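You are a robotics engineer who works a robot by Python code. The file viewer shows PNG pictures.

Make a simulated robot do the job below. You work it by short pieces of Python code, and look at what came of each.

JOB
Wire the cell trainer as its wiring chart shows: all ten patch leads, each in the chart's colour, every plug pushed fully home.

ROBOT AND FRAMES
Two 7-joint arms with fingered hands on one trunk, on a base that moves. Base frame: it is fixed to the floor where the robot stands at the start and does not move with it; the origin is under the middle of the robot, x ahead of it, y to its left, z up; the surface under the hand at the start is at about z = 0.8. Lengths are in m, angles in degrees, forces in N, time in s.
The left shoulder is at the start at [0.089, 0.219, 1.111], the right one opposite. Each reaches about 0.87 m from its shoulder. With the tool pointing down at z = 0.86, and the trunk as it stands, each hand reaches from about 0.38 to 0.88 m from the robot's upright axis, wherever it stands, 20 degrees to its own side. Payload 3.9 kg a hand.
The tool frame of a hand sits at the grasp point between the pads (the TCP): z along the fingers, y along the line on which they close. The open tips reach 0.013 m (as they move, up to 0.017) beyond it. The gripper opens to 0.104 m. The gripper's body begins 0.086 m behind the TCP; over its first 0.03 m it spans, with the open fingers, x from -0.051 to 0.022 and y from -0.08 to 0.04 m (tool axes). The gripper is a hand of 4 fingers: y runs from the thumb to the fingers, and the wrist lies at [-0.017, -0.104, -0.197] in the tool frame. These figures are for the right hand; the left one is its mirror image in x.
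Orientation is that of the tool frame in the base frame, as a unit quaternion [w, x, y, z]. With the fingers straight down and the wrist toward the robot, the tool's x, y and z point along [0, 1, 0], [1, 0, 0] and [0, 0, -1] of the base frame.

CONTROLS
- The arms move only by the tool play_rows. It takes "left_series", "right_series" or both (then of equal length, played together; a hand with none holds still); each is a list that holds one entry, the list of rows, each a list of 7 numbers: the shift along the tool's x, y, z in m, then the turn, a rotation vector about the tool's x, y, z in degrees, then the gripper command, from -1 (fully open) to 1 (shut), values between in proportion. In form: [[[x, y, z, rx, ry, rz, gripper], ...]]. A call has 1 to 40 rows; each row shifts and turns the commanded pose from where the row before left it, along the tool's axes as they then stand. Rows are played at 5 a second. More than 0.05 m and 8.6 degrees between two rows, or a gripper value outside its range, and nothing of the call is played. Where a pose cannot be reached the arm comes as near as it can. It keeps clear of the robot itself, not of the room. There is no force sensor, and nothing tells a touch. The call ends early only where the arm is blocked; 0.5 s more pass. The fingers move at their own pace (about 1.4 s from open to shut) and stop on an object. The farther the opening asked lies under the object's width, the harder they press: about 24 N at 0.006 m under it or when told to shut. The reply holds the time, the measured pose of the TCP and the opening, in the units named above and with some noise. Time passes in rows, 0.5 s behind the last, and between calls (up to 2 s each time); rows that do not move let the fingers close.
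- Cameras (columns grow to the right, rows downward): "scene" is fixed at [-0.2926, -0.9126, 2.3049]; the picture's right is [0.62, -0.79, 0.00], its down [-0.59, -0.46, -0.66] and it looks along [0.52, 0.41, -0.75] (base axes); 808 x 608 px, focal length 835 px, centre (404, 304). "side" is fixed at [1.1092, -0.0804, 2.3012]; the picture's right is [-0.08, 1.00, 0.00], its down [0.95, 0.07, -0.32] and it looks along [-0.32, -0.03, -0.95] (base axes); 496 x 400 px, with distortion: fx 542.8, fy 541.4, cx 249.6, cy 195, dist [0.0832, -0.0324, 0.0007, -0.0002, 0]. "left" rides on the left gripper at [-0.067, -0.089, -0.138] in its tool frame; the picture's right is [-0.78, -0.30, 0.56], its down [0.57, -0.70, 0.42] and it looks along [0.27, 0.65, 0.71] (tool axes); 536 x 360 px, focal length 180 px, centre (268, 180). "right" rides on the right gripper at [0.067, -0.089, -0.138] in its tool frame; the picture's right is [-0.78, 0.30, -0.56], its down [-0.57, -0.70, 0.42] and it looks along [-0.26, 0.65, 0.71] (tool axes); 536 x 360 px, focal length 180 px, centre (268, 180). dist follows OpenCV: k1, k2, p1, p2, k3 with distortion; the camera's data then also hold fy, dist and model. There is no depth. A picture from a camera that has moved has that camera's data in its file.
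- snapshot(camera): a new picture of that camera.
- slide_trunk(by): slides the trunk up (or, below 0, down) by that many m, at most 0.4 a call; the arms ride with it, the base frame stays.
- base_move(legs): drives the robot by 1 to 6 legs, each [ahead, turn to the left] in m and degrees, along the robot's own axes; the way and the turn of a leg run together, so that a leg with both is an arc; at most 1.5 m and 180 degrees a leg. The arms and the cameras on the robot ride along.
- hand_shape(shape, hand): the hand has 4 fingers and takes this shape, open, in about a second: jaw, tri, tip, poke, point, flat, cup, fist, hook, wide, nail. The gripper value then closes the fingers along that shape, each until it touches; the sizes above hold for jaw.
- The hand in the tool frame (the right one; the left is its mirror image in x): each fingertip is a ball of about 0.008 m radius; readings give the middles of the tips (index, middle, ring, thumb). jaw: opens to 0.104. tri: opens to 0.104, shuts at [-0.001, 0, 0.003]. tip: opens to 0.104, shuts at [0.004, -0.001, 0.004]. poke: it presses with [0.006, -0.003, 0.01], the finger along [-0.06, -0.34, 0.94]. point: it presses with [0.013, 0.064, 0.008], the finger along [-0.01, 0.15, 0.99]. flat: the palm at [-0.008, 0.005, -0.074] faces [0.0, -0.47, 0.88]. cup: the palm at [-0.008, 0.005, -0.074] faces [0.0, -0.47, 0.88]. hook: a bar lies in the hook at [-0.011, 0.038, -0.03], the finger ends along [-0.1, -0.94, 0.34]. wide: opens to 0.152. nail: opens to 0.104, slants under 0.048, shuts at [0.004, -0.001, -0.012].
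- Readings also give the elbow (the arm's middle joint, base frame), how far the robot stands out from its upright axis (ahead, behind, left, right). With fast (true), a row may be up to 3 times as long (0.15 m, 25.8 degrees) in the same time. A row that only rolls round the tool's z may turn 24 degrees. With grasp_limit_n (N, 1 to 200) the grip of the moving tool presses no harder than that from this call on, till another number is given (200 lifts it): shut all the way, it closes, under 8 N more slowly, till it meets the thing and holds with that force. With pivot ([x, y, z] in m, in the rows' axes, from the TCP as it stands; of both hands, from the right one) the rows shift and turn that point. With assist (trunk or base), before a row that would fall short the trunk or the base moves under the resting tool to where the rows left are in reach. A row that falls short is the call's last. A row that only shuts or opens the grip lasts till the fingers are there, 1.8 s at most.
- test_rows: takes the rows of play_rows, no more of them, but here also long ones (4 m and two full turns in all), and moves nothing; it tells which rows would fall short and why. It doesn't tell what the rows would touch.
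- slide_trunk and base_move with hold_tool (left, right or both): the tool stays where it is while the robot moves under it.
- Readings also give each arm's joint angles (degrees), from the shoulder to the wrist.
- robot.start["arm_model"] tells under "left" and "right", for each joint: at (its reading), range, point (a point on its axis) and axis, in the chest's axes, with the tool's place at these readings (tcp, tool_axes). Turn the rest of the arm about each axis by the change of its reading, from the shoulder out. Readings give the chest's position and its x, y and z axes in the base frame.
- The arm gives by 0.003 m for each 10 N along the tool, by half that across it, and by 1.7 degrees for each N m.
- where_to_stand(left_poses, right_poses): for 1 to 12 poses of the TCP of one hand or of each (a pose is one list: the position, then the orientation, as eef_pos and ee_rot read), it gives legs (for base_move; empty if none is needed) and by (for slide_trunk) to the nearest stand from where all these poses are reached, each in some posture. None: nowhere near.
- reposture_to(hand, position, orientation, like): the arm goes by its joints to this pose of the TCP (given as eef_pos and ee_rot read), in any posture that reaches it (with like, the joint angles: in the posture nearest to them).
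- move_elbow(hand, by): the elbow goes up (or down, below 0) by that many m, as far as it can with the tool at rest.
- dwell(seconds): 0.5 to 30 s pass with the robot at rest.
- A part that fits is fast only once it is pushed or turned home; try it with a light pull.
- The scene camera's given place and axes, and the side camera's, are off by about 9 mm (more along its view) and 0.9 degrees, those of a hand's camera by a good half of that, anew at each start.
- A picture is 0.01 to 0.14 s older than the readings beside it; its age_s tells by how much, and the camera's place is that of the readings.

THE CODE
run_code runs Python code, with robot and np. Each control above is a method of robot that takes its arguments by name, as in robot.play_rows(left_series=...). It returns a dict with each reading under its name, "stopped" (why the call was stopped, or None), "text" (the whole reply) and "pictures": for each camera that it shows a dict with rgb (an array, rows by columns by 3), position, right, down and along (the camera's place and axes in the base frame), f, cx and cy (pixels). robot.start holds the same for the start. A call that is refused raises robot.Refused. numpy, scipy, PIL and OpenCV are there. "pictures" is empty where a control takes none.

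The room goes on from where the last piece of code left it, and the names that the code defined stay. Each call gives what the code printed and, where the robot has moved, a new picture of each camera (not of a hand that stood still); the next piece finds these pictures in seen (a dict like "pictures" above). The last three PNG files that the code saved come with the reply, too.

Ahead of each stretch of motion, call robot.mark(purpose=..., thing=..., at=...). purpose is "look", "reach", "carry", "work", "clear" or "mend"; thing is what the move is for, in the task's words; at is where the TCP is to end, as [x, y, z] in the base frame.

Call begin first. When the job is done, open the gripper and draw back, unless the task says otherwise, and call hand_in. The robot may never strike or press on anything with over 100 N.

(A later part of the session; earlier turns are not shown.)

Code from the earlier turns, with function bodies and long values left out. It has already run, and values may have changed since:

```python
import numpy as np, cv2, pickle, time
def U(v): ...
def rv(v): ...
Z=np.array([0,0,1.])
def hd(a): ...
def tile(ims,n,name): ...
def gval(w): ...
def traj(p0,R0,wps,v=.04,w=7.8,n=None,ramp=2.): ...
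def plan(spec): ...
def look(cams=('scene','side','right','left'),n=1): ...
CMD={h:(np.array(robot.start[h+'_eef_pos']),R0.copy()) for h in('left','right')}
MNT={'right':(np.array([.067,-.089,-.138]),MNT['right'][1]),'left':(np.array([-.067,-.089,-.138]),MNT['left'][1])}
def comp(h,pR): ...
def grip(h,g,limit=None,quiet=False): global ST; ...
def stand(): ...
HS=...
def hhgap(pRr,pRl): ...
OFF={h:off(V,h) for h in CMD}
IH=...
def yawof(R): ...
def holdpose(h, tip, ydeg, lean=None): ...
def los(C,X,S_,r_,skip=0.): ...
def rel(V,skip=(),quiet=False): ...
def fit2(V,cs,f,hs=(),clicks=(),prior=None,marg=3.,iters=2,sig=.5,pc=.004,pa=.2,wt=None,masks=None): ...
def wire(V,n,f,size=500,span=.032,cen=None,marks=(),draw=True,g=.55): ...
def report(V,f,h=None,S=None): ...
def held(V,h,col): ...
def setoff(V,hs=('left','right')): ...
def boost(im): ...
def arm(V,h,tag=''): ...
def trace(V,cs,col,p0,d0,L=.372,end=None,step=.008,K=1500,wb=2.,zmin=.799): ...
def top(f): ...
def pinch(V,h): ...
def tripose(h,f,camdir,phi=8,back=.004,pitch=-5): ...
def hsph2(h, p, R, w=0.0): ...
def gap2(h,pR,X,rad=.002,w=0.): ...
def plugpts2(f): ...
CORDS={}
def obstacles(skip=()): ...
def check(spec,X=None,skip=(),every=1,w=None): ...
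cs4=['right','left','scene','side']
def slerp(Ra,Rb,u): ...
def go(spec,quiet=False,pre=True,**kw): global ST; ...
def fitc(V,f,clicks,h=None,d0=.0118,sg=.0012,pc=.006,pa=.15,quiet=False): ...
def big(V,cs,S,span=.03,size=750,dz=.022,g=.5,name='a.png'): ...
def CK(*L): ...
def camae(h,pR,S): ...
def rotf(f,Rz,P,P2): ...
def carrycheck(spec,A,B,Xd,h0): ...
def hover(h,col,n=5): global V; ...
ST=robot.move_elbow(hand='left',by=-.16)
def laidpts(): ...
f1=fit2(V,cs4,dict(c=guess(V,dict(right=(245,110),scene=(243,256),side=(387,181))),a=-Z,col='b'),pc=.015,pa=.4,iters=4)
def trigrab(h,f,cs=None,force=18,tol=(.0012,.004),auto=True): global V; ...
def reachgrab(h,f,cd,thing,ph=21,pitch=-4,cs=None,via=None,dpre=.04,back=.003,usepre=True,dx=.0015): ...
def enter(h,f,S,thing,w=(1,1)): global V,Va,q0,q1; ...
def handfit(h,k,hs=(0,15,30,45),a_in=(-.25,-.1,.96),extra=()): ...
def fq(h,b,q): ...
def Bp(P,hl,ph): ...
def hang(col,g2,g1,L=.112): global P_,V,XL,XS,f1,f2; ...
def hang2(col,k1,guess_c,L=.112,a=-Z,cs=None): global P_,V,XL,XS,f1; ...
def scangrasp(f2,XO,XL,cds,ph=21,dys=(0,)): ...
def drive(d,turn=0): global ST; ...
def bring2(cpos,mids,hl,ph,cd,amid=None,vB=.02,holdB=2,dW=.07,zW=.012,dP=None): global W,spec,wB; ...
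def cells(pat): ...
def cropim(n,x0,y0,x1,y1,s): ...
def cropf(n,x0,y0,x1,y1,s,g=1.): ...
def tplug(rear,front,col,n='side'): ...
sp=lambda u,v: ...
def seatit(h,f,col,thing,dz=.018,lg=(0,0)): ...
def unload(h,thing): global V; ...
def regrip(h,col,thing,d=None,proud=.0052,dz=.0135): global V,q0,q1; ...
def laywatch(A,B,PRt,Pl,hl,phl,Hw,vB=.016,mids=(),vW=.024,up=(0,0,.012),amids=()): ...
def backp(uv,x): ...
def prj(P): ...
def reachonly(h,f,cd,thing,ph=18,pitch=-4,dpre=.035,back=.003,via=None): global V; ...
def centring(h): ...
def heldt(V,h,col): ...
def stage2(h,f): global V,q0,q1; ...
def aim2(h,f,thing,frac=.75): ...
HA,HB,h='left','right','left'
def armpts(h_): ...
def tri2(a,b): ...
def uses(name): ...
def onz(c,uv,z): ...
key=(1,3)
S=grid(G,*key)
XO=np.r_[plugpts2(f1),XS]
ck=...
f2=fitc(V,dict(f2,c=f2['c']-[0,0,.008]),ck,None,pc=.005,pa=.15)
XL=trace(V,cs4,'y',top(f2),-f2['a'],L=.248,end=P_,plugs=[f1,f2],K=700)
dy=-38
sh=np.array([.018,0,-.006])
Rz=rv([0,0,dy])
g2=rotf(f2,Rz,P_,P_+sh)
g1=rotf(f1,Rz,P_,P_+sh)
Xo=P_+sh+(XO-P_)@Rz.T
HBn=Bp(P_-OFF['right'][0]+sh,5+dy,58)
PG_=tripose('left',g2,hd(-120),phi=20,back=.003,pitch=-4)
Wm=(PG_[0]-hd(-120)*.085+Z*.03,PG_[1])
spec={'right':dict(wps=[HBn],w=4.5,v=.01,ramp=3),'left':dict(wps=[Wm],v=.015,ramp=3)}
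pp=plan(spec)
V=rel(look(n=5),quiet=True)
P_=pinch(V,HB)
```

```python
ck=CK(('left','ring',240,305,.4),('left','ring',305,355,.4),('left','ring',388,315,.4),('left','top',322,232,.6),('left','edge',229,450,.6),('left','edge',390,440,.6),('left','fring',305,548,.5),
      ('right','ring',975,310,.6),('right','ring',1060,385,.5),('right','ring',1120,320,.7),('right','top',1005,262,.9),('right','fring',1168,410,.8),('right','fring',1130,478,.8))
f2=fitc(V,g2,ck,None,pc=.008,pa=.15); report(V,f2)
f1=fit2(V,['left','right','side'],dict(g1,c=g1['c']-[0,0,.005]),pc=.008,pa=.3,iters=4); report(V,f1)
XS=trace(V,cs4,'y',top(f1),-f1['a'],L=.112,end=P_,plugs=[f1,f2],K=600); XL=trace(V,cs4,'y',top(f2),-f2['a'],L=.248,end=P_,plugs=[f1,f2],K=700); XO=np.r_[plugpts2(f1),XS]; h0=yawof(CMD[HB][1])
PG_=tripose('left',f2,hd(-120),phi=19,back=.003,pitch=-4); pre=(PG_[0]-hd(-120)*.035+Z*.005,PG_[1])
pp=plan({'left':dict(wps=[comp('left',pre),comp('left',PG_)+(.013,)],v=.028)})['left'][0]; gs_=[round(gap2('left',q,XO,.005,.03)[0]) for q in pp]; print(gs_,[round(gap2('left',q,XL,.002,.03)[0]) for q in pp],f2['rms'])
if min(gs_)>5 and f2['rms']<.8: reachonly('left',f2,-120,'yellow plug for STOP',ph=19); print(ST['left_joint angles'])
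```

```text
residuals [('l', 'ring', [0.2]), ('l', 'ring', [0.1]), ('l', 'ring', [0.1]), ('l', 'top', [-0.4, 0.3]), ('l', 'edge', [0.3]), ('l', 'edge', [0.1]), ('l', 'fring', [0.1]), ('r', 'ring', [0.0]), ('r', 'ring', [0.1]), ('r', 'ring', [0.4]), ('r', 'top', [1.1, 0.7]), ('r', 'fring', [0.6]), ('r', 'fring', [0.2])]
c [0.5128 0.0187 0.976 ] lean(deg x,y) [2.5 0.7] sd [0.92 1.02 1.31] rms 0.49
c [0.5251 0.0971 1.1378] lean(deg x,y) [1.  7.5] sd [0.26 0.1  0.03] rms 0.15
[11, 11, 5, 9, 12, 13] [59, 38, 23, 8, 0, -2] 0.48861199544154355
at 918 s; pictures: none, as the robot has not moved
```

```python
print(XL[::3].round(3).tolist(),f1['tip'])
for cd in(-100,-108,-116):
  for ph in(22,27):
   for pit in(-4,-9):
    PG_=tripose('left',f2,hd(cd),phi=ph,back=.003,pitch=pit); pre=(PG_[0]-hd(cd)*.035+Z*.005,PG_[1])
    pl=plan({'left':dict(wps=[comp('left',pre),comp('left',PG_)+(.013,)],v=.028)})['left']; pp=pl[0]
    print(cd,ph,pit,[round(gap2('left',q,XO,.005,.03)[0]) for q in pp],[round(gap2('left',q,XL,.002,.03)[0]) for q in pp],gap2('left',pp[-1],XL,.002,.03)[1],(PG_[1].T@f2['a']).round(2),min(gap2('left',q,laidpts(),.003,.03)[0] for q in pp),robot.test_rows(left_series=[pl[2]])['text'].split('\n')[0][:90])
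```

```text
[[0.512, 0.018, 0.998], [0.512, 0.02, 1.021], [0.511, 0.023, 1.045], [0.509, 0.026, 1.069], [0.507, 0.029, 1.093], [0.503, 0.034, 1.116], [0.496, 0.041, 1.138], [0.489, 0.048, 1.159], [0.493, 0.053, 1.182], [0.505, 0.05, 1.203], [0.518, 0.049, 1.223]] [0.5256 0.1006 1.1109]
-100 22 -4 [14, 17, 30, 33, 35, 37, 37] [61, 47, 31, 21, 13, 5, 3] (40, 8) [ 0.37 -0.07  0.92] 28.3 every row is in reach
-100 22 -9 [14, 15, 26, 39, 46, 48, 50, 50] [62, 51, 37, 27, 19, 9, 1, -2] (40, 8) [ 0.37 -0.15  0.92] 28.5 every row is in reach
-100 27 -4 [15, 18, 30, 37, 38, 38, 38] [61, 48, 32, 22, 16, 11, 8] (40, 8) [ 0.45 -0.07  0.89] 28.3 every row is in reach
-100 27 -9 [15, 16, 27, 38, 45, 51, 51, 52] [62, 52, 38, 28, 20, 15, 7, 4] (40, 8) [ 0.45 -0.15  0.88] 28.5 every row is in reach
-108 22 -4 [12, 18, 23, 25, 27, 27] [59, 38, 22, 12, 5, 2] (41, 10) [ 0.37 -0.07  0.92] 27.4 every row is in reach
-108 22 -9 [13, 23, 35, 38, 40, 40] [59, 39, 22, 10, 1, -1] (40, 8) [ 0.37 -0.15  0.92] 27.7 every row is in reach
-108 27 -4 [14, 20, 28, 28, 28, 28] [59, 38, 22, 16, 10, 9] (40, 8) [ 0.45 -0.07  0.89] 27.4 every row is in reach
-108 27 -9 [15, 24, 38, 41, 42, 42] [59, 40, 23, 15, 7, 5] (40, 8) [ 0.45 -0.15  0.88] 27.6 every row is in reach
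-116 22 -4 [12, 14, 13, 15, 17, 18] [59, 38, 23, 13, 4, 2] (41, 10) [ 0.37 -0.07  0.92] 26.7 every row is in reach
-116 22 -9 [13, 19, 25, 28, 30, 30] [59, 39, 22, 10, 1, 0] (40, 8) [ 0.37 -0.15  0.92] 26.9 every row is in reach
-116 27 -4 [13, 16, 19, 18, 19, 19] [59, 39, 23, 16, 11, 10] (40, 8) [ 0.45 -0.07  0.89] 26.6 every row is in reach
-116 27 -9 [14, 22, 30, 31, 32, 32] [59, 39, 22, 15, 8, 6] (40, 8) [ 0.45 -0.15  0.88] 26.8 every row is in reach
at 918 s; pictures: scene, side
```

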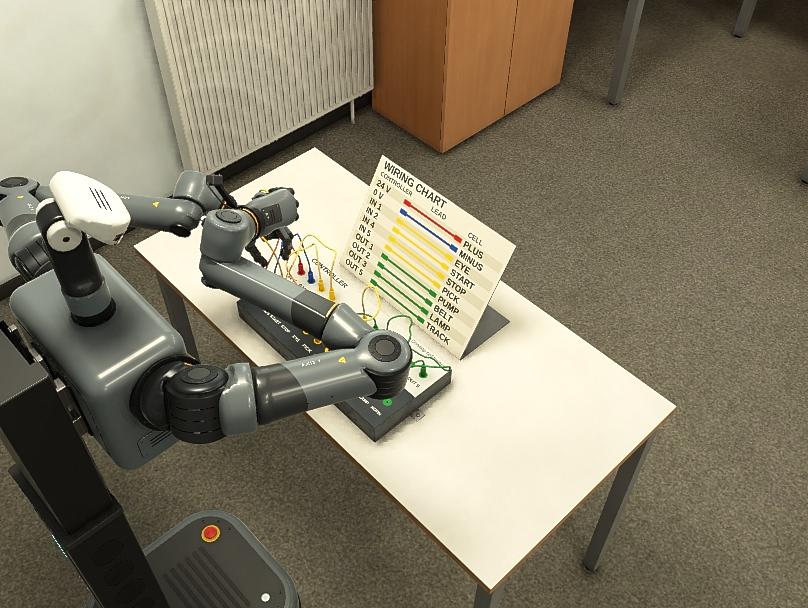

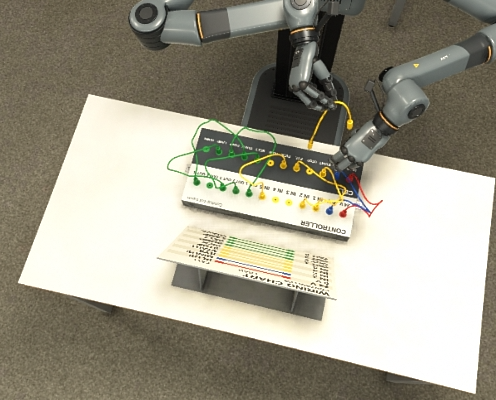

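```python
reachonly('left',f2,-113,'yellow plug for STOP',ph=24); print(ST['left_joint angles'])
```

```text
laid 26.9 hands 0.078
c [0.5128 0.0187 0.976 ] lean(deg x,y) [2.5 0.7] sd [0.92 1.02 1.31] rms 0.49
   in hand c [ 2.9 -0.1  8.5] a [ 0.403 -0.067  0.913] tips along [-11.   -2.5  -4.9] dist [24.8 23.7 24.7]
axis off centre mm [-0.2  0.2] tips along -5.2
[11.4, 61.3, -35.4, 141.5, 31.7, -56.5, 63.0]
at 920 s; pictures: scene, left, side, a.png, b.png
```

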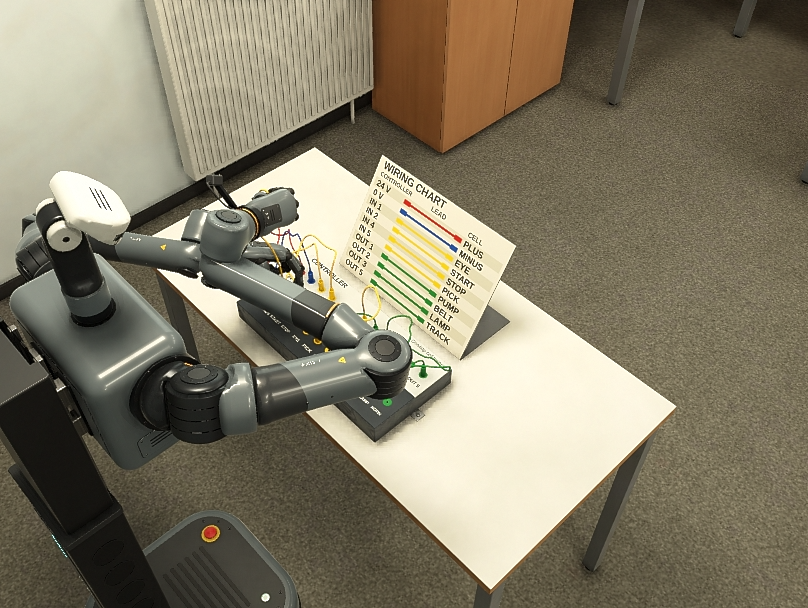

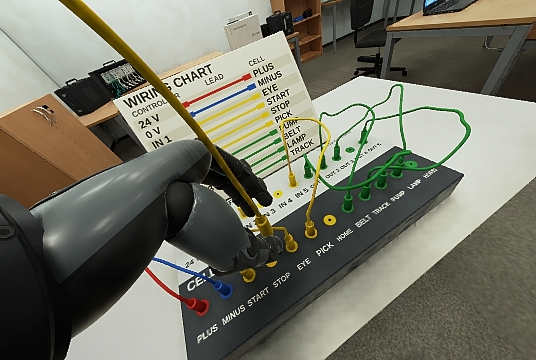

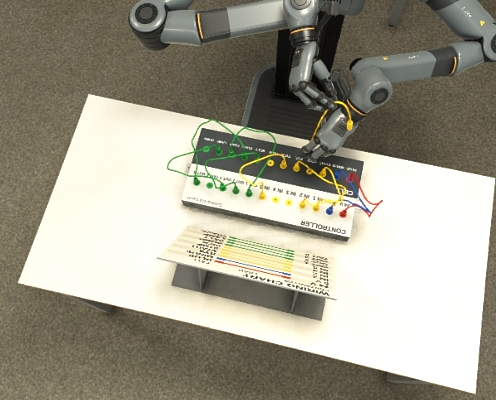

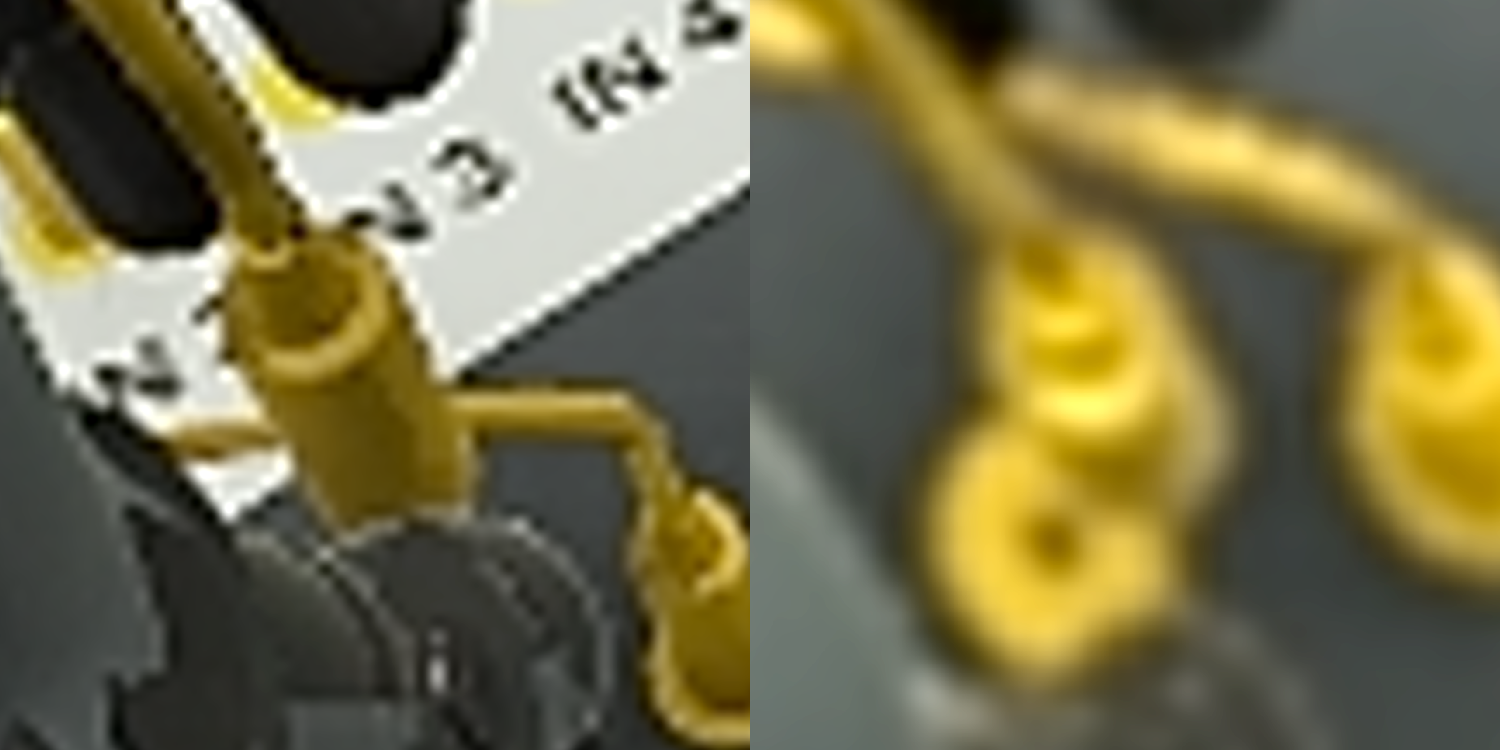

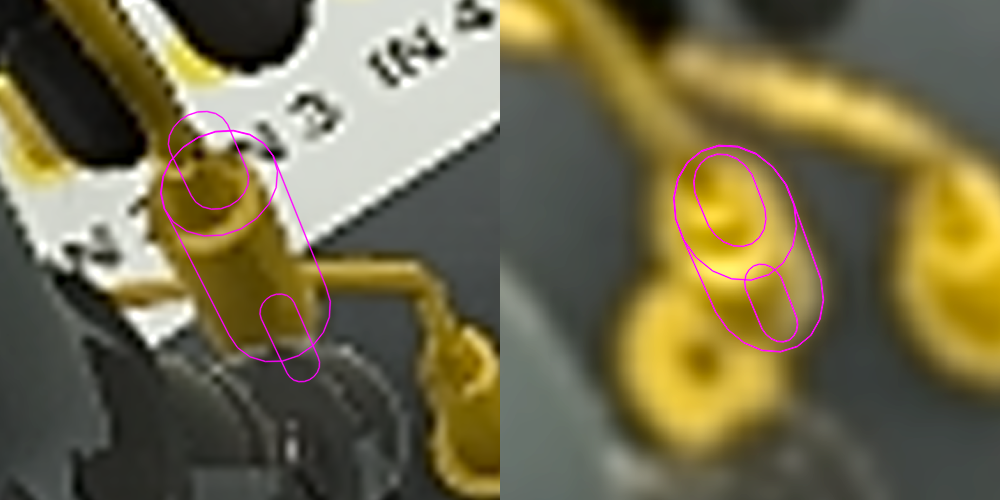

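```python
ck=CK(('left','ring',240,335,.5),('left','ring',295,365,.4),('left','ring',358,330,.4),('left','ring',378,280,.4),('left','ring',345,242,.6),('left','top',265,228,.6),('left','edge',300,475,.6),('left','edge',425,360,.6),('left','fring',472,490,.8),
      ('right','ring',1000,310,.6),('right','ring',1090,410,.5),('right','ring',1160,345,.7),('right','top',1055,275,.7),('right','fring',1228,430,.7),('right','fring',1190,505,.8))
fg=fitc(V,f2,ck,None,pc=.004,pa=.12); report(V,fg,h); e,al=centring(h)
tile([boost(wire(V,n_,fg,500,.026,cen=f2['c'],g=.8)) for n_ in('left','right')],2,'b.png'); print(V['left'].get('dt'),V['right'].get('dt'),np.round(np.array(ST[h+'_fingertips'])[[0,1,3]]*1e3,1).tolist())
```

```text
residuals [('l', 'ring', [-0.2]), ('l', 'ring', [0.1]), ('l', 'ring', [-0.1]), ('l', 'ring', [0.1]), ('l', 'ring', [-0.4]), ('l', 'top', [0.2, 0.1]), ('l', 'edge', [0.0]), ('l', 'edge', [-0.4]), ('l', 'fring', [-0.3]), ('r', 'ring', [-0.3]), ('r', 'ring', [0.1]), ('r', 'ring', [0.4]), ('r', 'top', [-0.1, 0.3]), ('r', 'fring', [0.8]), ('r', 'fring', [-0.1])]
c [0.5137 0.0205 0.9743] lean(deg x,y) [ 1.1 -0. ] sd [1.69 1.   1.56] rms 0.41
   in hand c [ 5.4 -0.2  9.3] a [ 0.384 -0.086  0.919] tips along [-13.   -4.8  -6.2] dist [25.5 22.9 24.9]
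axis off centre mm [2.  0.4] tips along -6.1
[-0.0004  0.0008 -0.0006] [ 0.0009 -0.      0.0001] [[-10.2, 23.2, 3.9], [10.6, 22.0, 4.0], [0.4, -24.4, 2.4]]
at 920 s; pictures: b.png
```

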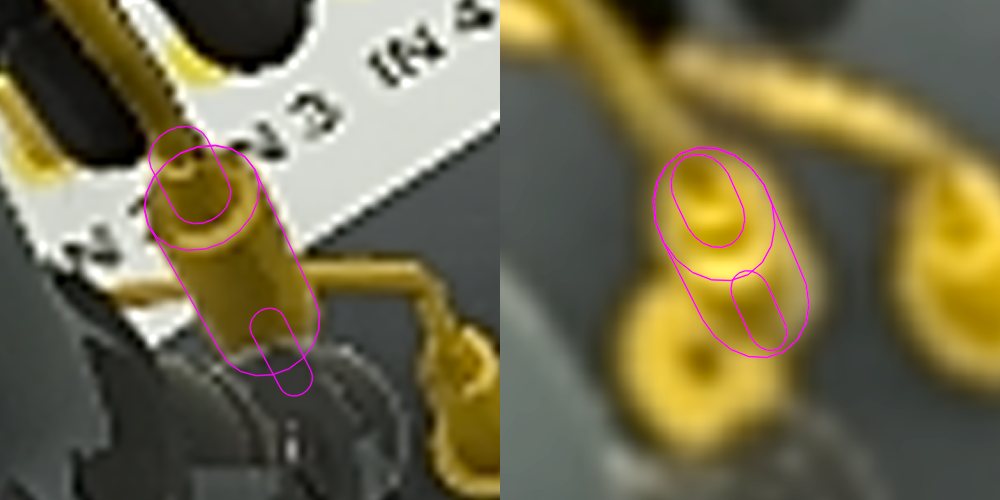

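```python
p,R=CMD[h]; d=R@np.array([.0018,.0012,0])+R@IH[h][1]*.0036
go({h:dict(T=traj(p,R,[(p+d,R)],n=2,ramp=1))},quiet=True)
V=rel(look(n=1),quiet=True); V=rel(look(n=5),quiet=True); setoff(V); report(V,fg,h); e,al=centring(h)
tile([boost(wire(V,n_,fg,500,.026,cen=f2['c'],g=.8)) for n_ in('left','right')],2,'b.png')
if abs(e[0]-.0001)<.0011 and abs(e[1])<.0018 and -.0042<al<-.001:
    grip(h,1,18,quiet=True); print('closed',np.round(np.array(ST[h+'_fingertips'])[[0,1,3]]*1e3,1).tolist())
    V=rel(look(n=1),quiet=True); V=rel(look(n=6),quiet=True); setoff(V); big(V,['left','right'],fg['c'],span=.026,dz=0,g=.8)
```

```text
c [0.5137 0.0205 0.9743] lean(deg x,y) [ 1.1 -0. ] sd [1.69 1.   1.56] rms 0.41
   in hand c [ 2.  -0.9  5.7] a [ 0.384 -0.085  0.919] tips along [-8.4 -0.2 -1.6] dist [25.8 24.6 23.7]
axis off centre mm [ 0.1 -0.8] tips along -2.2
closed [[-7.9, 5.5, 4.6], [11.1, 8.2, 4.2], [0.3, -11.6, 2.6]]
at 922 s; pictures: scene, left, side, b.png, a.png
```

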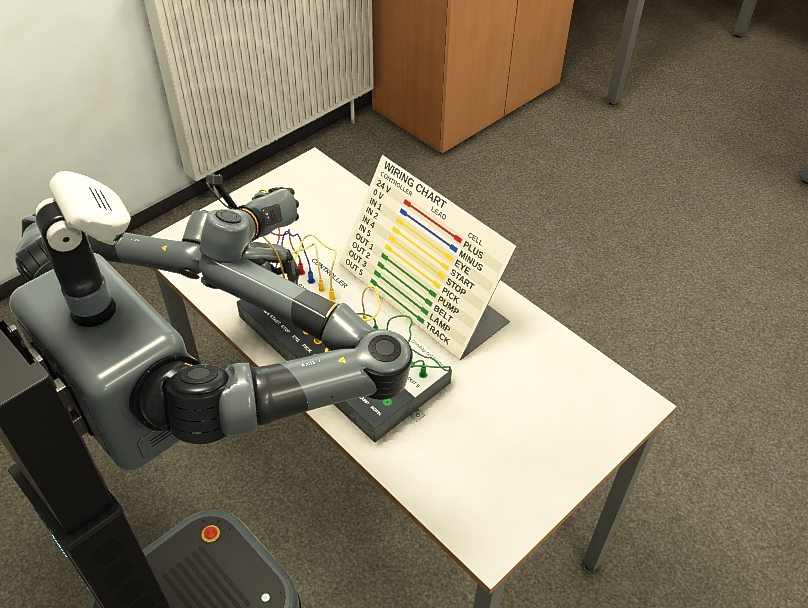

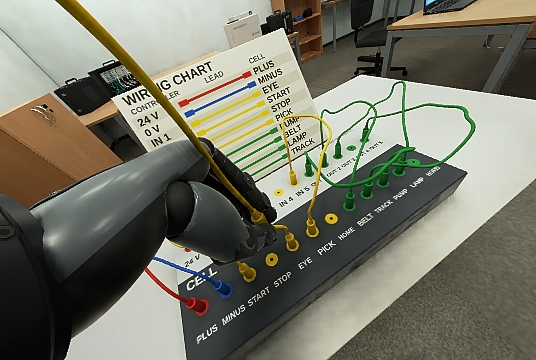

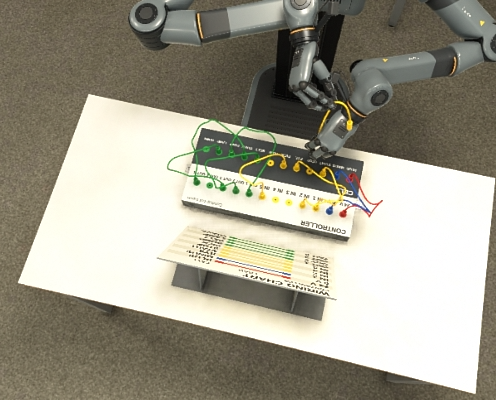

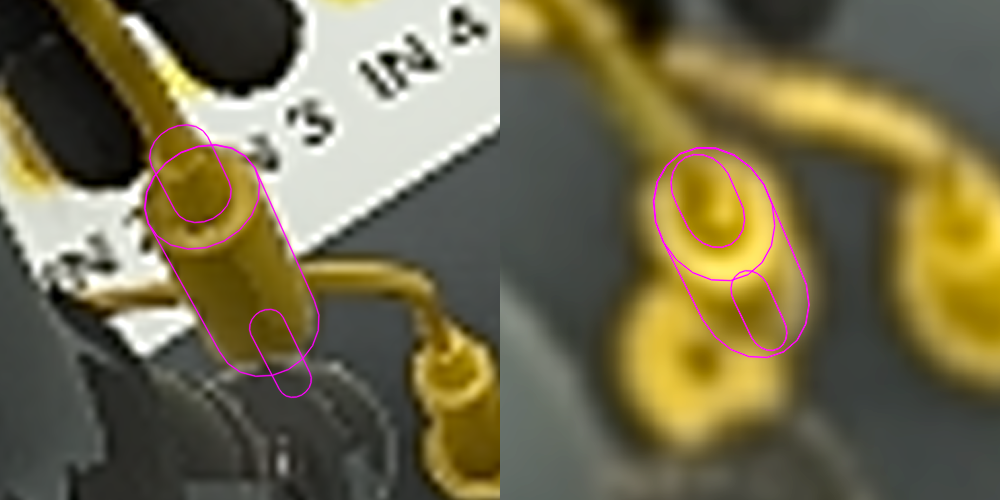

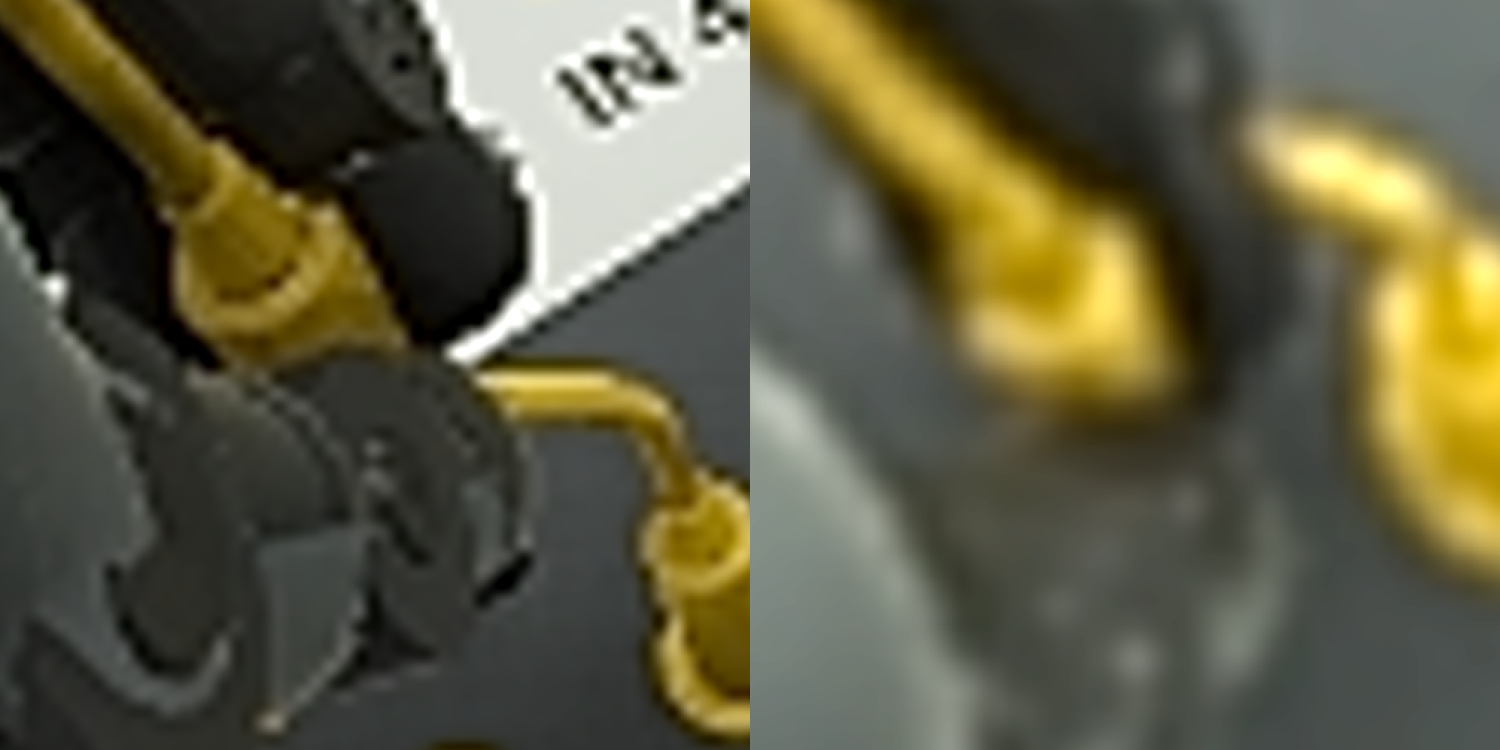

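```python
IH['left']=(np.array([.0026,.0002,.0066]),U([.2,-.11,.97])); P_=pinch(V,HB); h0=yawof(CMD[HB][1])
dS=(np.r_[XS[:8],plugpts2(f1)]-P_)@rv([0,0,-h0]).T
PRt=holdpose('left',S+[0,0,.007],-42); print(camae('left',PRt,S))
Cc=laidpts(); rc=np.r_[np.full(len(Cc)-len(obstacles(())),.002),np.full(len(obstacles(())),.006)]; aa,ra=hsph2('left',*PRt,.004); out=[]
for x in(.43,.45,.47,.49,.51,.53):
  for y in(-.06,-.08,-.10,-.12,-.14):
    for z in(1.0,1.02,1.04,1.06):
      P=np.array([x,y,z])
      if np.linalg.norm(P-S-[0,0,.035])>.222: continue
      for hl in(-30,-20,-10,0,10):
        Xd=P+dS@rv([0,0,hl]).T; gl=np.linalg.norm(Xd[:,None]-Cc[None],axis=2).min()*1e3-8; gs=gap2('left',PRt,Xd,.006)[0]
        if gl<16 or gs<20: continue
        for ph in(65,75,85):
            H=Bp(P,hl,ph); C=H[0]+H[1]@MNT['right'][0]; yy=(H[1]@MNT['right'][1]).T@(S-C); uv=yy[:2]/yy[2]*180+[268,180]
            if uv[1]>335: continue
            b,rb=hsph2('right',*H,0); l=min(los(C,S+[0,0,.004],b[:-2],rb[:-2])[0],los(C,S+[0,0,.004],aa,ra)[0])
            if l<.005 or gap2('right',H,Cc,.002,0)[0]<10: continue
            ls=min(los(C,S+[0,0,dz],Cc,rc)[0] for dz in(0,.012,.025)); ld=min(los(C,S+[0,0,dz],Xd,np.full(len(Xd),.005))[0] for dz in(0,.02,.04)); a_,e_=camae('right',H,S)
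            out.append((-min(ls,.007)*2000-min(ld,.02)*700+e_*.7+yy[2]*40+max(0,-128-a_)*.6,[x,y,z],hl,ph,'az',round(a_),'el',round(e_),'los',ls,ld,l,uv.round().tolist(),round(yy[2],3),'dangling',round(gl),gs,H))
out.sort(key=lambda t:t[0]); n_=0
for o in out:
    m=fq('right',stand(),o[-1])
    if m.strip()!='-':
        print(*o[1:-1],m); n_+=1
        if n_>=14: break
```

```text
(np.float64(158.2117173569869), np.float64(57.78257602390529))
[0.51, -0.06, 1.04] 0 85 az -120 el 47 los 0.008 0.026 0.005 [319.0, 274.0] 0.314 dangling 54 62.1  15
[0.51, -0.08, 1.04] 0 85 az -118 el 45 los 0.007 0.018 0.005 [310.0, 275.0] 0.328 dangling 36 75.2  15
[0.53, -0.14, 1.0] -10 65 az -116 el 44 los 0.006 0.027 0.011 [225.0, 280.0] 0.325 dangling 17 95.8  19
[0.51, -0.08, 1.06] 0 85 az -118 el 47 los 0.007 0.02 0.008 [317.0, 279.0] 0.334 dangling 39 77.0  13
[0.51, -0.06, 1.06] 0 85 az -120 el 49 los 0.009 0.028 0.008 [326.0, 279.0] 0.321 dangling 57 63.6  13
[0.49, -0.08, 1.06] -10 85 az -127 el 46 los 0.012 0.018 0.008 [314.0, 279.0] 0.339 dangling 49 82.0  14
[0.49, -0.06, 1.06] -10 85 az -130 el 48 los 0.014 0.027 0.007 [323.0, 277.0] 0.328 dangling 66 64.8  16
[0.51, -0.1, 1.04] -30 85 az -132 el 46 los 0.015 0.017 0.013 [297.0, 319.0] 0.293 dangling 19 59.0  19
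[0.51, -0.06, 1.02] -10 85 az -126 el 45 los 0.012 0.013 0.006 [309.0, 279.0] 0.3 dangling 48 51.0  14
[0.53, -0.08, 1.04] -30 85 az -132 el 49 los 0.015 0.018 0.011 [309.0, 327.0] 0.27 dangling 23 31.0  21
[0.51, -0.06, 1.04] -10 85 az -126 el 47 los 0.012 0.015 0.01 [316.0, 284.0] 0.306 dangling 56 54.1  12
[0.51, -0.06, 1.06] 10 85 az -114 el 49 los 0.006 0.039 0.005 [330.0, 270.0] 0.327 dangling 54 72.9  19
[0.51, -0.06, 1.06] -10 85 az -126 el 49 los 0.012 0.017 0.01 [324.0, 289.0] 0.313 dangling 59 55.5  17
[0.53, -0.1, 1.06] -20 85 az -123 el 48 los 0.01 0.014 0.01 [306.0, 321.0] 0.301 dangling 18 56.7  26
at 922 s; pictures: none, as the robot has not moved
```

```python
pr,Rr=CMD[HA]; Hw=Bp([.502,-.085,1.042],-6,84); PRt=holdpose('left',S+[0,0,.008],-42)
TB=traj(*CMD[HB],[Bp([.518,-.035,1.208],-24,60),Bp([.508,-.075,1.14],-14,70),Hw],.016,ramp=2)
Pn=(PRt[0]+[-.024,.006,.014],PRt[1])
TA=[CMD[HA]]*3; TA+=traj(pr,Rr,[(np.array([.510,.032,.945]),slerp(Rr,PRt[1],.5)),Pn,comp(HA,PRt)+(.006,)],.009,ramp=2)
spec={HA:dict(T=TA),HB:dict(T=TB)}
Xd=np.r_[XS[:8],plugpts2(f1)]
carrycheck(spec,HA,HB,Xd,h0); check(spec,every=2); print(fq('right',stand(),Hw),camae('right',Hw,S),len(TA),len(TB))
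print('dangling-laid',[round(float(np.linalg.norm((b[0]+(Xd-CMD[HB][0])@rv([0,0,yawof(b[1])-h0]).T)[:,None]-laidpts()[None],axis=2).min()),3) for b in TB])
print([[gap2('left',q,X_,r_,.004)[0] for X_,r_ in((CORDS['2-4'],.002),(CORDS['3-2'],.002),(obstacles(()),.006))] for q in TA[8:]])
```

```text
dangling gap, span, hands [(21.3, 254, 84), (21.8, 251, 93), (25.7, 248, 105), (27.4, 246, 114), (30.8, 248, 124), (38.3, 253, 135), (44.4, 254, 144), (49.0, 252, 150), (51.6, 250, 156), (53.8, 248, 155), (53.9, 244, 151), (54.5, 236, 145), (58.0, 226, 139), (63.7, 216, 133), (70.4, 204, 125), (74.4, 194, 117), (74.7, 190, 114)]
 0 hh   84 | l [0.514 0.02  0.979] floor 111.8 chart 274 plugs 80.5 laid (43.3, (31, 338)) | r [0.526 0.034 1.232] floor 356.4 chart 400 plugs 319.2 laid (247.7, (18, 340))
 2 hh  105 | l [0.514 0.02  0.979] floor 111.8 chart 274 plugs 80.5 laid (43.3, (31, 338)) | r [0.523 0.002 1.226] floor 349.6 chart 393 plugs 312.1 laid (241.4, (31, 301))
 4 hh  124 | l [0.512 0.024 0.971] floor 103.2 chart 272 plugs 74.2 laid (39.2, (31, 337)) | r [ 0.519 -0.028  1.213] floor 335.7 chart 383 plugs 299.9 laid (223.8, (31, 300))
 6 hh  144 | l [0.51  0.031 0.952] floor 85.4 chart 264 plugs 60.1 laid (30.8, (31, 336)) | r [ 0.515 -0.051  1.193] floor 312.7 chart 370 plugs 275.9 laid (200.3, (31, 300))
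 8 hh  156 | l [0.511 0.034 0.932] floor 65.8 chart 253 plugs 43.1 laid (23.0, (31, 334)) | r [ 0.51  -0.069  1.161] floor 277.6 chart 351 plugs 240.1 laid (166.1, (31, 299))
10 hh  151 | l [0.514 0.035 0.912] floor 46.4 chart 240 plugs 28.6 laid (11.1, (21, 194)) | r [ 0.507 -0.077  1.129] floor 242.0 chart 333 plugs 204.4 laid (131.3, (30, 297))
12 hh  139 | l [0.52  0.034 0.902] floor 36.2 chart 230 plugs 22.4 laid (0.0, (21, 194)) | r [ 0.504 -0.082  1.096] floor 205.7 chart 315 plugs 168.2 laid (95.4, (29, 296))
14 hh  125 | l [0.532 0.031 0.895] floor 29.6 chart 216 plugs 15.1 laid (-7.2, (21, 195)) | r [ 0.503 -0.085  1.061] floor 165.7 chart 295 plugs 130.4 laid (58.0, (29, 296))
16 hh  114 | l [0.539 0.028 0.894] floor 28.6 chart 209 plugs 12.4 laid (-8.9, (11, 192)) | r [ 0.502 -0.085  1.043] floor 139.0 chart 284 plugs 110.9 laid (37.5, (35, 292))
17 rows: right hand would fall short: row 8, 9, 10, 11, 12, 13, 14, 15, 16, 17 (row 8: the arm would meet the robot's body; short by 0.015 m and 3.0 degrees; another posture of the arm reaches the last pose; with assist the robot looks for a place from which the rows are in reach)
left fingertips at the last pose, as now bent (base frame): [[0.536, 0.019, 0.891], [0.551, 0.029, 0.888], [0.556, 0.067, 0.942], [0.529, 0.035, 0.89]]
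right fingertips at the last pose, as now bent (base frame): [[0.502, -0.081, 1.05], [0.501, -0.082, 1.032], [0.485, -0.15, 1.02], [0.491, -0.081, 1.042]]
 10 (np.float64(-122.25941706941073), np.float64(44.784571865113534)) 17 17
dangling-laid [0.166, 0.165, 0.164, 0.164, 0.164, 0.163, 0.154, 0.136, 0.117, 0.1, 0.086, 0.073, 0.061, 0.053, 0.05, 0.048, 0.047]
[[23.5, 23.0, 43.3], [15.8, 19.7, 35.0], [10.1, 16.7, 29.0], [4.9, 14.3, 25.6], [-0.8, 11.6, 22.3], [-6.7, 8.0, 17.7], [-6.4, 6.8, 13.8], [-9.6, 6.5, 11.9], [-8.6, 6.7, 11.5]]
at 922 s; pictures: scene, side
```

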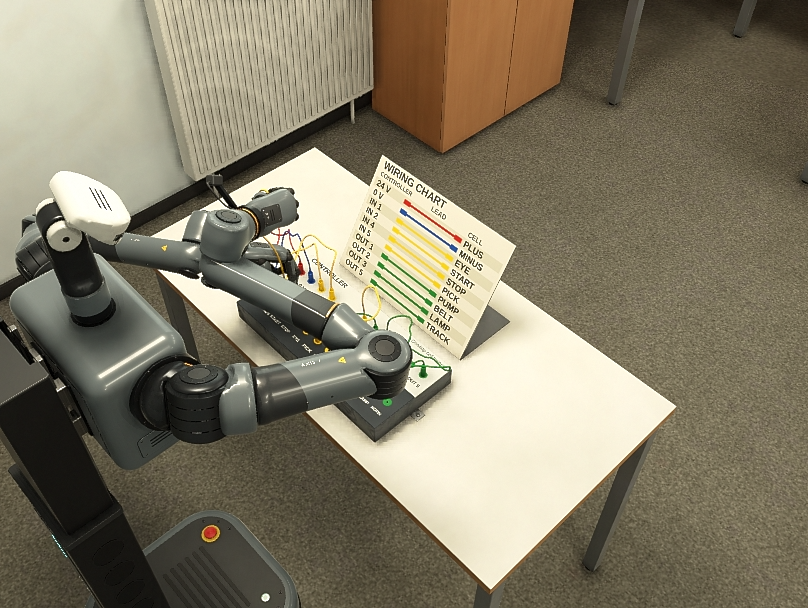

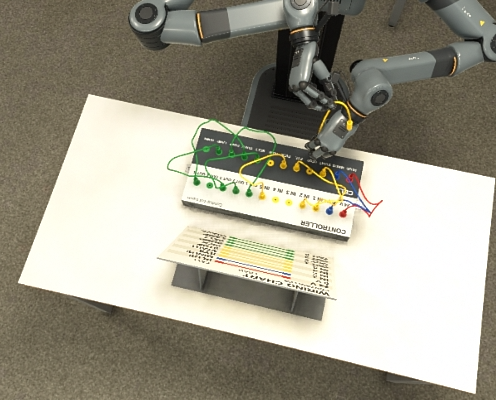

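```python
def tryB(wps,v=.016):
    T=traj(*CMD[HB],wps,v,w=6,ramp=2); rows=plan({HB:dict(T=T)})[HB][2]; t_=robot.test_rows(right_series=[rows[:40]])['text'].split('\n')[0]; return T,t_[:170]
for Hw_,m1,m2 in (
 (([.502,-.085,1.042],-6,84),([.522,-.035,1.2],-12,58),([.512,-.075,1.135],-2,66)),
 (([.512,-.08,1.04],0,84),([.525,-.035,1.2],-10,58),([.52,-.075,1.135],2,66)),
 (([.512,-.08,1.04],0,78),([.525,-.035,1.2],-10,58),([.52,-.075,1.135],2,64)),
 (([.51,-.07,1.04],6,84),([.525,-.035,1.2],-8,58),([.52,-.07,1.135],6,66)),
 (([.53,-.14,1.0],-10,65),([.528,-.04,1.2],-14,58),([.53,-.11,1.12],-8,60))):
    T,t_=tryB([Bp(*m1),Bp(*m2),Bp(*Hw_)]); print(Hw_,len(T),t_)
```

```text
([0.502, -0.085, 1.042], -6, 84) 17 every row is in reach
([0.512, -0.08, 1.04], 0, 84) 17 every row is in reach
([0.512, -0.08, 1.04], 0, 78) 17 every row is in reach
([0.51, -0.07, 1.04], 6, 84) 17 every row is in reach
([0.53, -0.14, 1.0], -10, 65) 21 every row is in reach
at 922 s; pictures: scene, side
```

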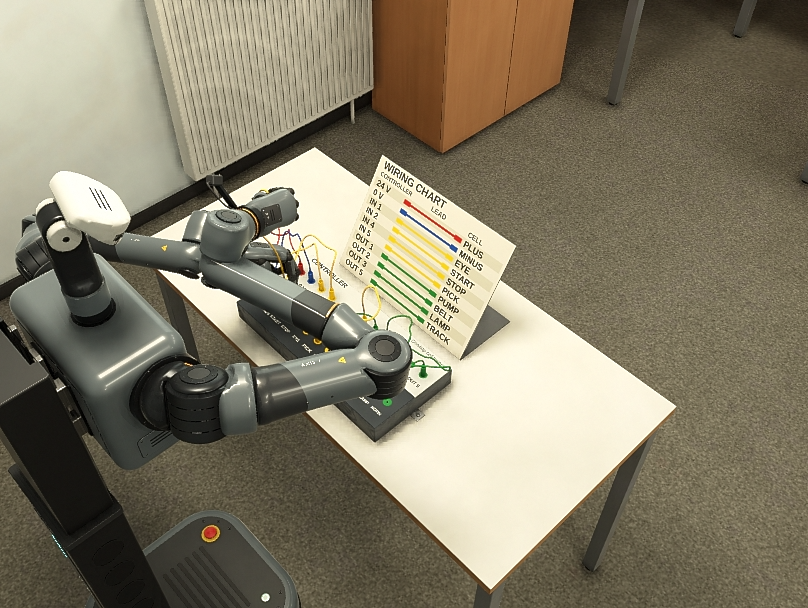

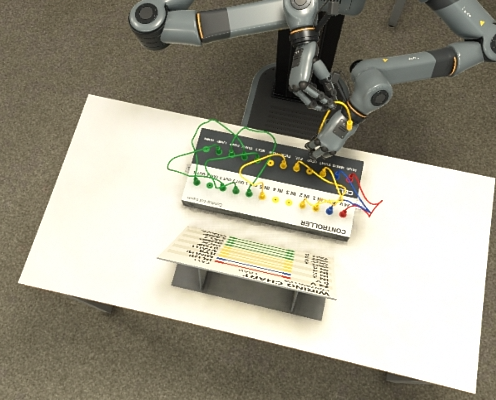

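```python
Hw=Bp([.505,-.083,1.042],-4,83)
TB,t_=tryB([Bp([.526,-.04,1.203],-15,58),Bp([.516,-.075,1.135],-3,66),Hw]); print(t_)
TA=[CMD[HA]]*3; TA+=traj(pr,Rr,[(np.array([.510,.032,.945]),slerp(Rr,PRt[1],.5)),Pn,comp(HA,PRt)+(.005,)],.009,ramp=2)
spec={HA:dict(T=TA),HB:dict(T=TB)}
carrycheck(spec,HA,HB,Xd,h0); print(len(TA),len(TB))
print('dangling-laid',[round(float(np.linalg.norm((b[0]+(Xd-CMD[HB][0])@rv([0,0,yawof(b[1])-h0]).T)[:,None]-laidpts()[None],axis=2).min()),3) for b in TB])
pp=plan(spec); print(robot.test_rows(**{h_+'_series':[pp[h_][2]] for h_ in pp})['text'].split('\n')[0])
```

```text
every row is in reach
dangling gap, span, hands [(21.2, 254, 84), (21.6, 251, 94), (25.7, 247, 107), (26.5, 245, 118), (30.3, 247, 129), (38.6, 251, 142), (45.5, 253, 151), (49.6, 252, 156), (53.1, 250, 156), (56.4, 247, 154), (56.8, 242, 150), (56.2, 233, 143), (58.4, 224, 136), (62.8, 213, 129), (67.4, 201, 121), (70.0, 192, 114), (72.3, 189, 112), (73.3, 189, 112)]
18 17
dangling-laid [0.166, 0.165, 0.164, 0.163, 0.163, 0.163, 0.152, 0.134, 0.115, 0.098, 0.083, 0.07, 0.06, 0.052, 0.049, 0.048, 0.048]
every row is in reach
at 922 s; pictures: scene, side
```

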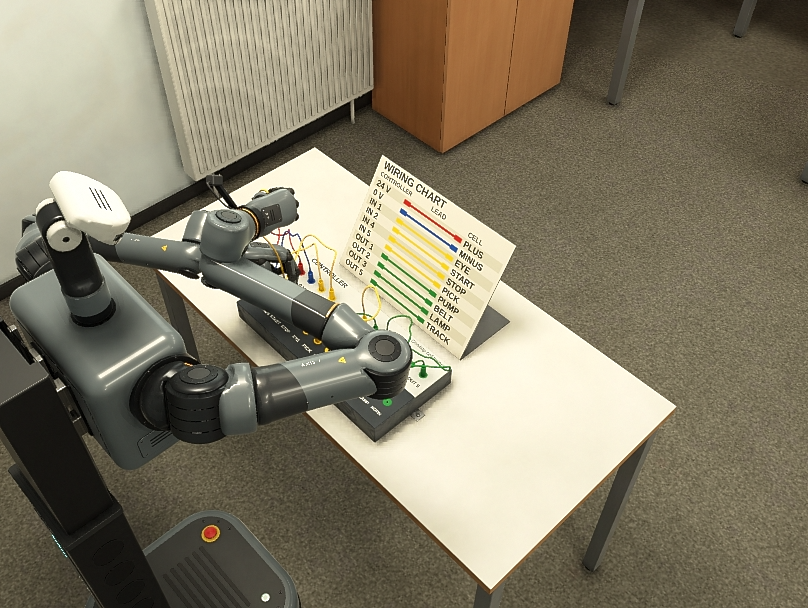

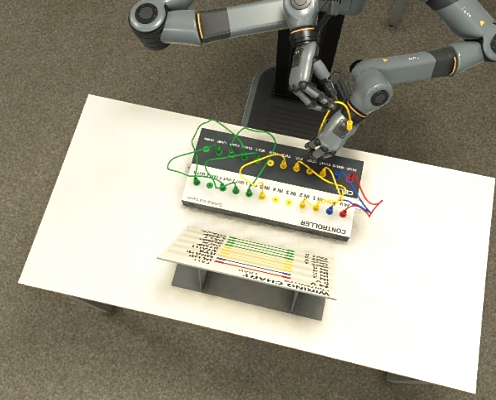

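```python
TA=[CMD[HA]]+TA; spec={HA:dict(T=TA),HB:dict(T=TB)}; carrycheck(spec,HA,HB,Xd,h0)
robot.mark(purpose='carry',thing='yellow plug over STOP',at=[float(x) for x in PRt[0]])
go(spec); hover(h,'y'); V=rel(look(n=8),skip=[key],quiet=True); V=rel(look(n=8),skip=[key]); arm(V,h); setoff(V); big(V,['left','right'],S,span=.027,dz=.02,g=.8)
tile([boost(wire(V,n_,held(V,h,'y'),375,.027,cen=S+[0,0,.02],g=.5,marks=[S])) for n_ in('left','right')],2,'b.png')
```

```text
dangling gap, span, hands [(21.2, 254, 84), (21.6, 251, 94), (25.7, 247, 107), (24.3, 242, 115), (23.9, 240, 121), (31.0, 242, 132), (39.4, 244, 142), (44.7, 242, 149), (48.7, 239, 148), (53.0, 236, 146), (55.1, 234, 144), (55.4, 229, 140), (56.8, 220, 133), (60.7, 210, 127), (63.8, 199, 120), (66.0, 191, 113), (69.3, 188, 111), (72.3, 189, 112), (73.3, 189, 112)]
19 rows, clock 927.2
  left [0.5386 0.0276 0.8925] err [-0.2 -0.4 -1.9] w 0.0013 q [19, 62, -48, 127, 40, -42, 35]
  right [ 0.5013 -0.0814  1.0419] err [-3.7  1.5 -1.1] w 0.0 q [-5, 40, -25, 134, 63, -24, 59]
left n 2 dt [0.06 1.14 0.19] dr [0.   0.   0.01] sd [0.35 0.44 0.48] max px 0.03
right n 1 dt [ 0.1  -2.22 -0.63] dr [-0.01  0.   -0.  ] sd [0.94 0.93 1.88] max px 0.01
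 left true [0.539  0.0288 0.8915] minus cmd mm [ 0.19  0.74 -2.83] deg [-0.01  0.02  0.12] tips [[-6.8, 1.5, 2.6], [11.1, 8.2, 4.2], [-0.3, -10.8, 1.3]]
left n 2 dt [0.06 1.15 0.21] dr [0.   0.   0.01] sd [0.35 0.44 0.48] max px 0.03
right n 1 dt [ 0.1  -2.22 -0.62] dr [-0.01  0.   -0.  ] sd [0.94 0.93 1.88] max px 0.01
 left true [0.539  0.0288 0.8916] minus cmd mm [ 0.18  0.75 -2.82] deg [-0.01  0.02  0.12] tips [[-6.8, 1.5, 2.6], [11.1, 8.2, 4.2], [-0.3, -10.8, 1.3]]
at 927 s; pictures: scene, right, left, side, a.png, b.png
```

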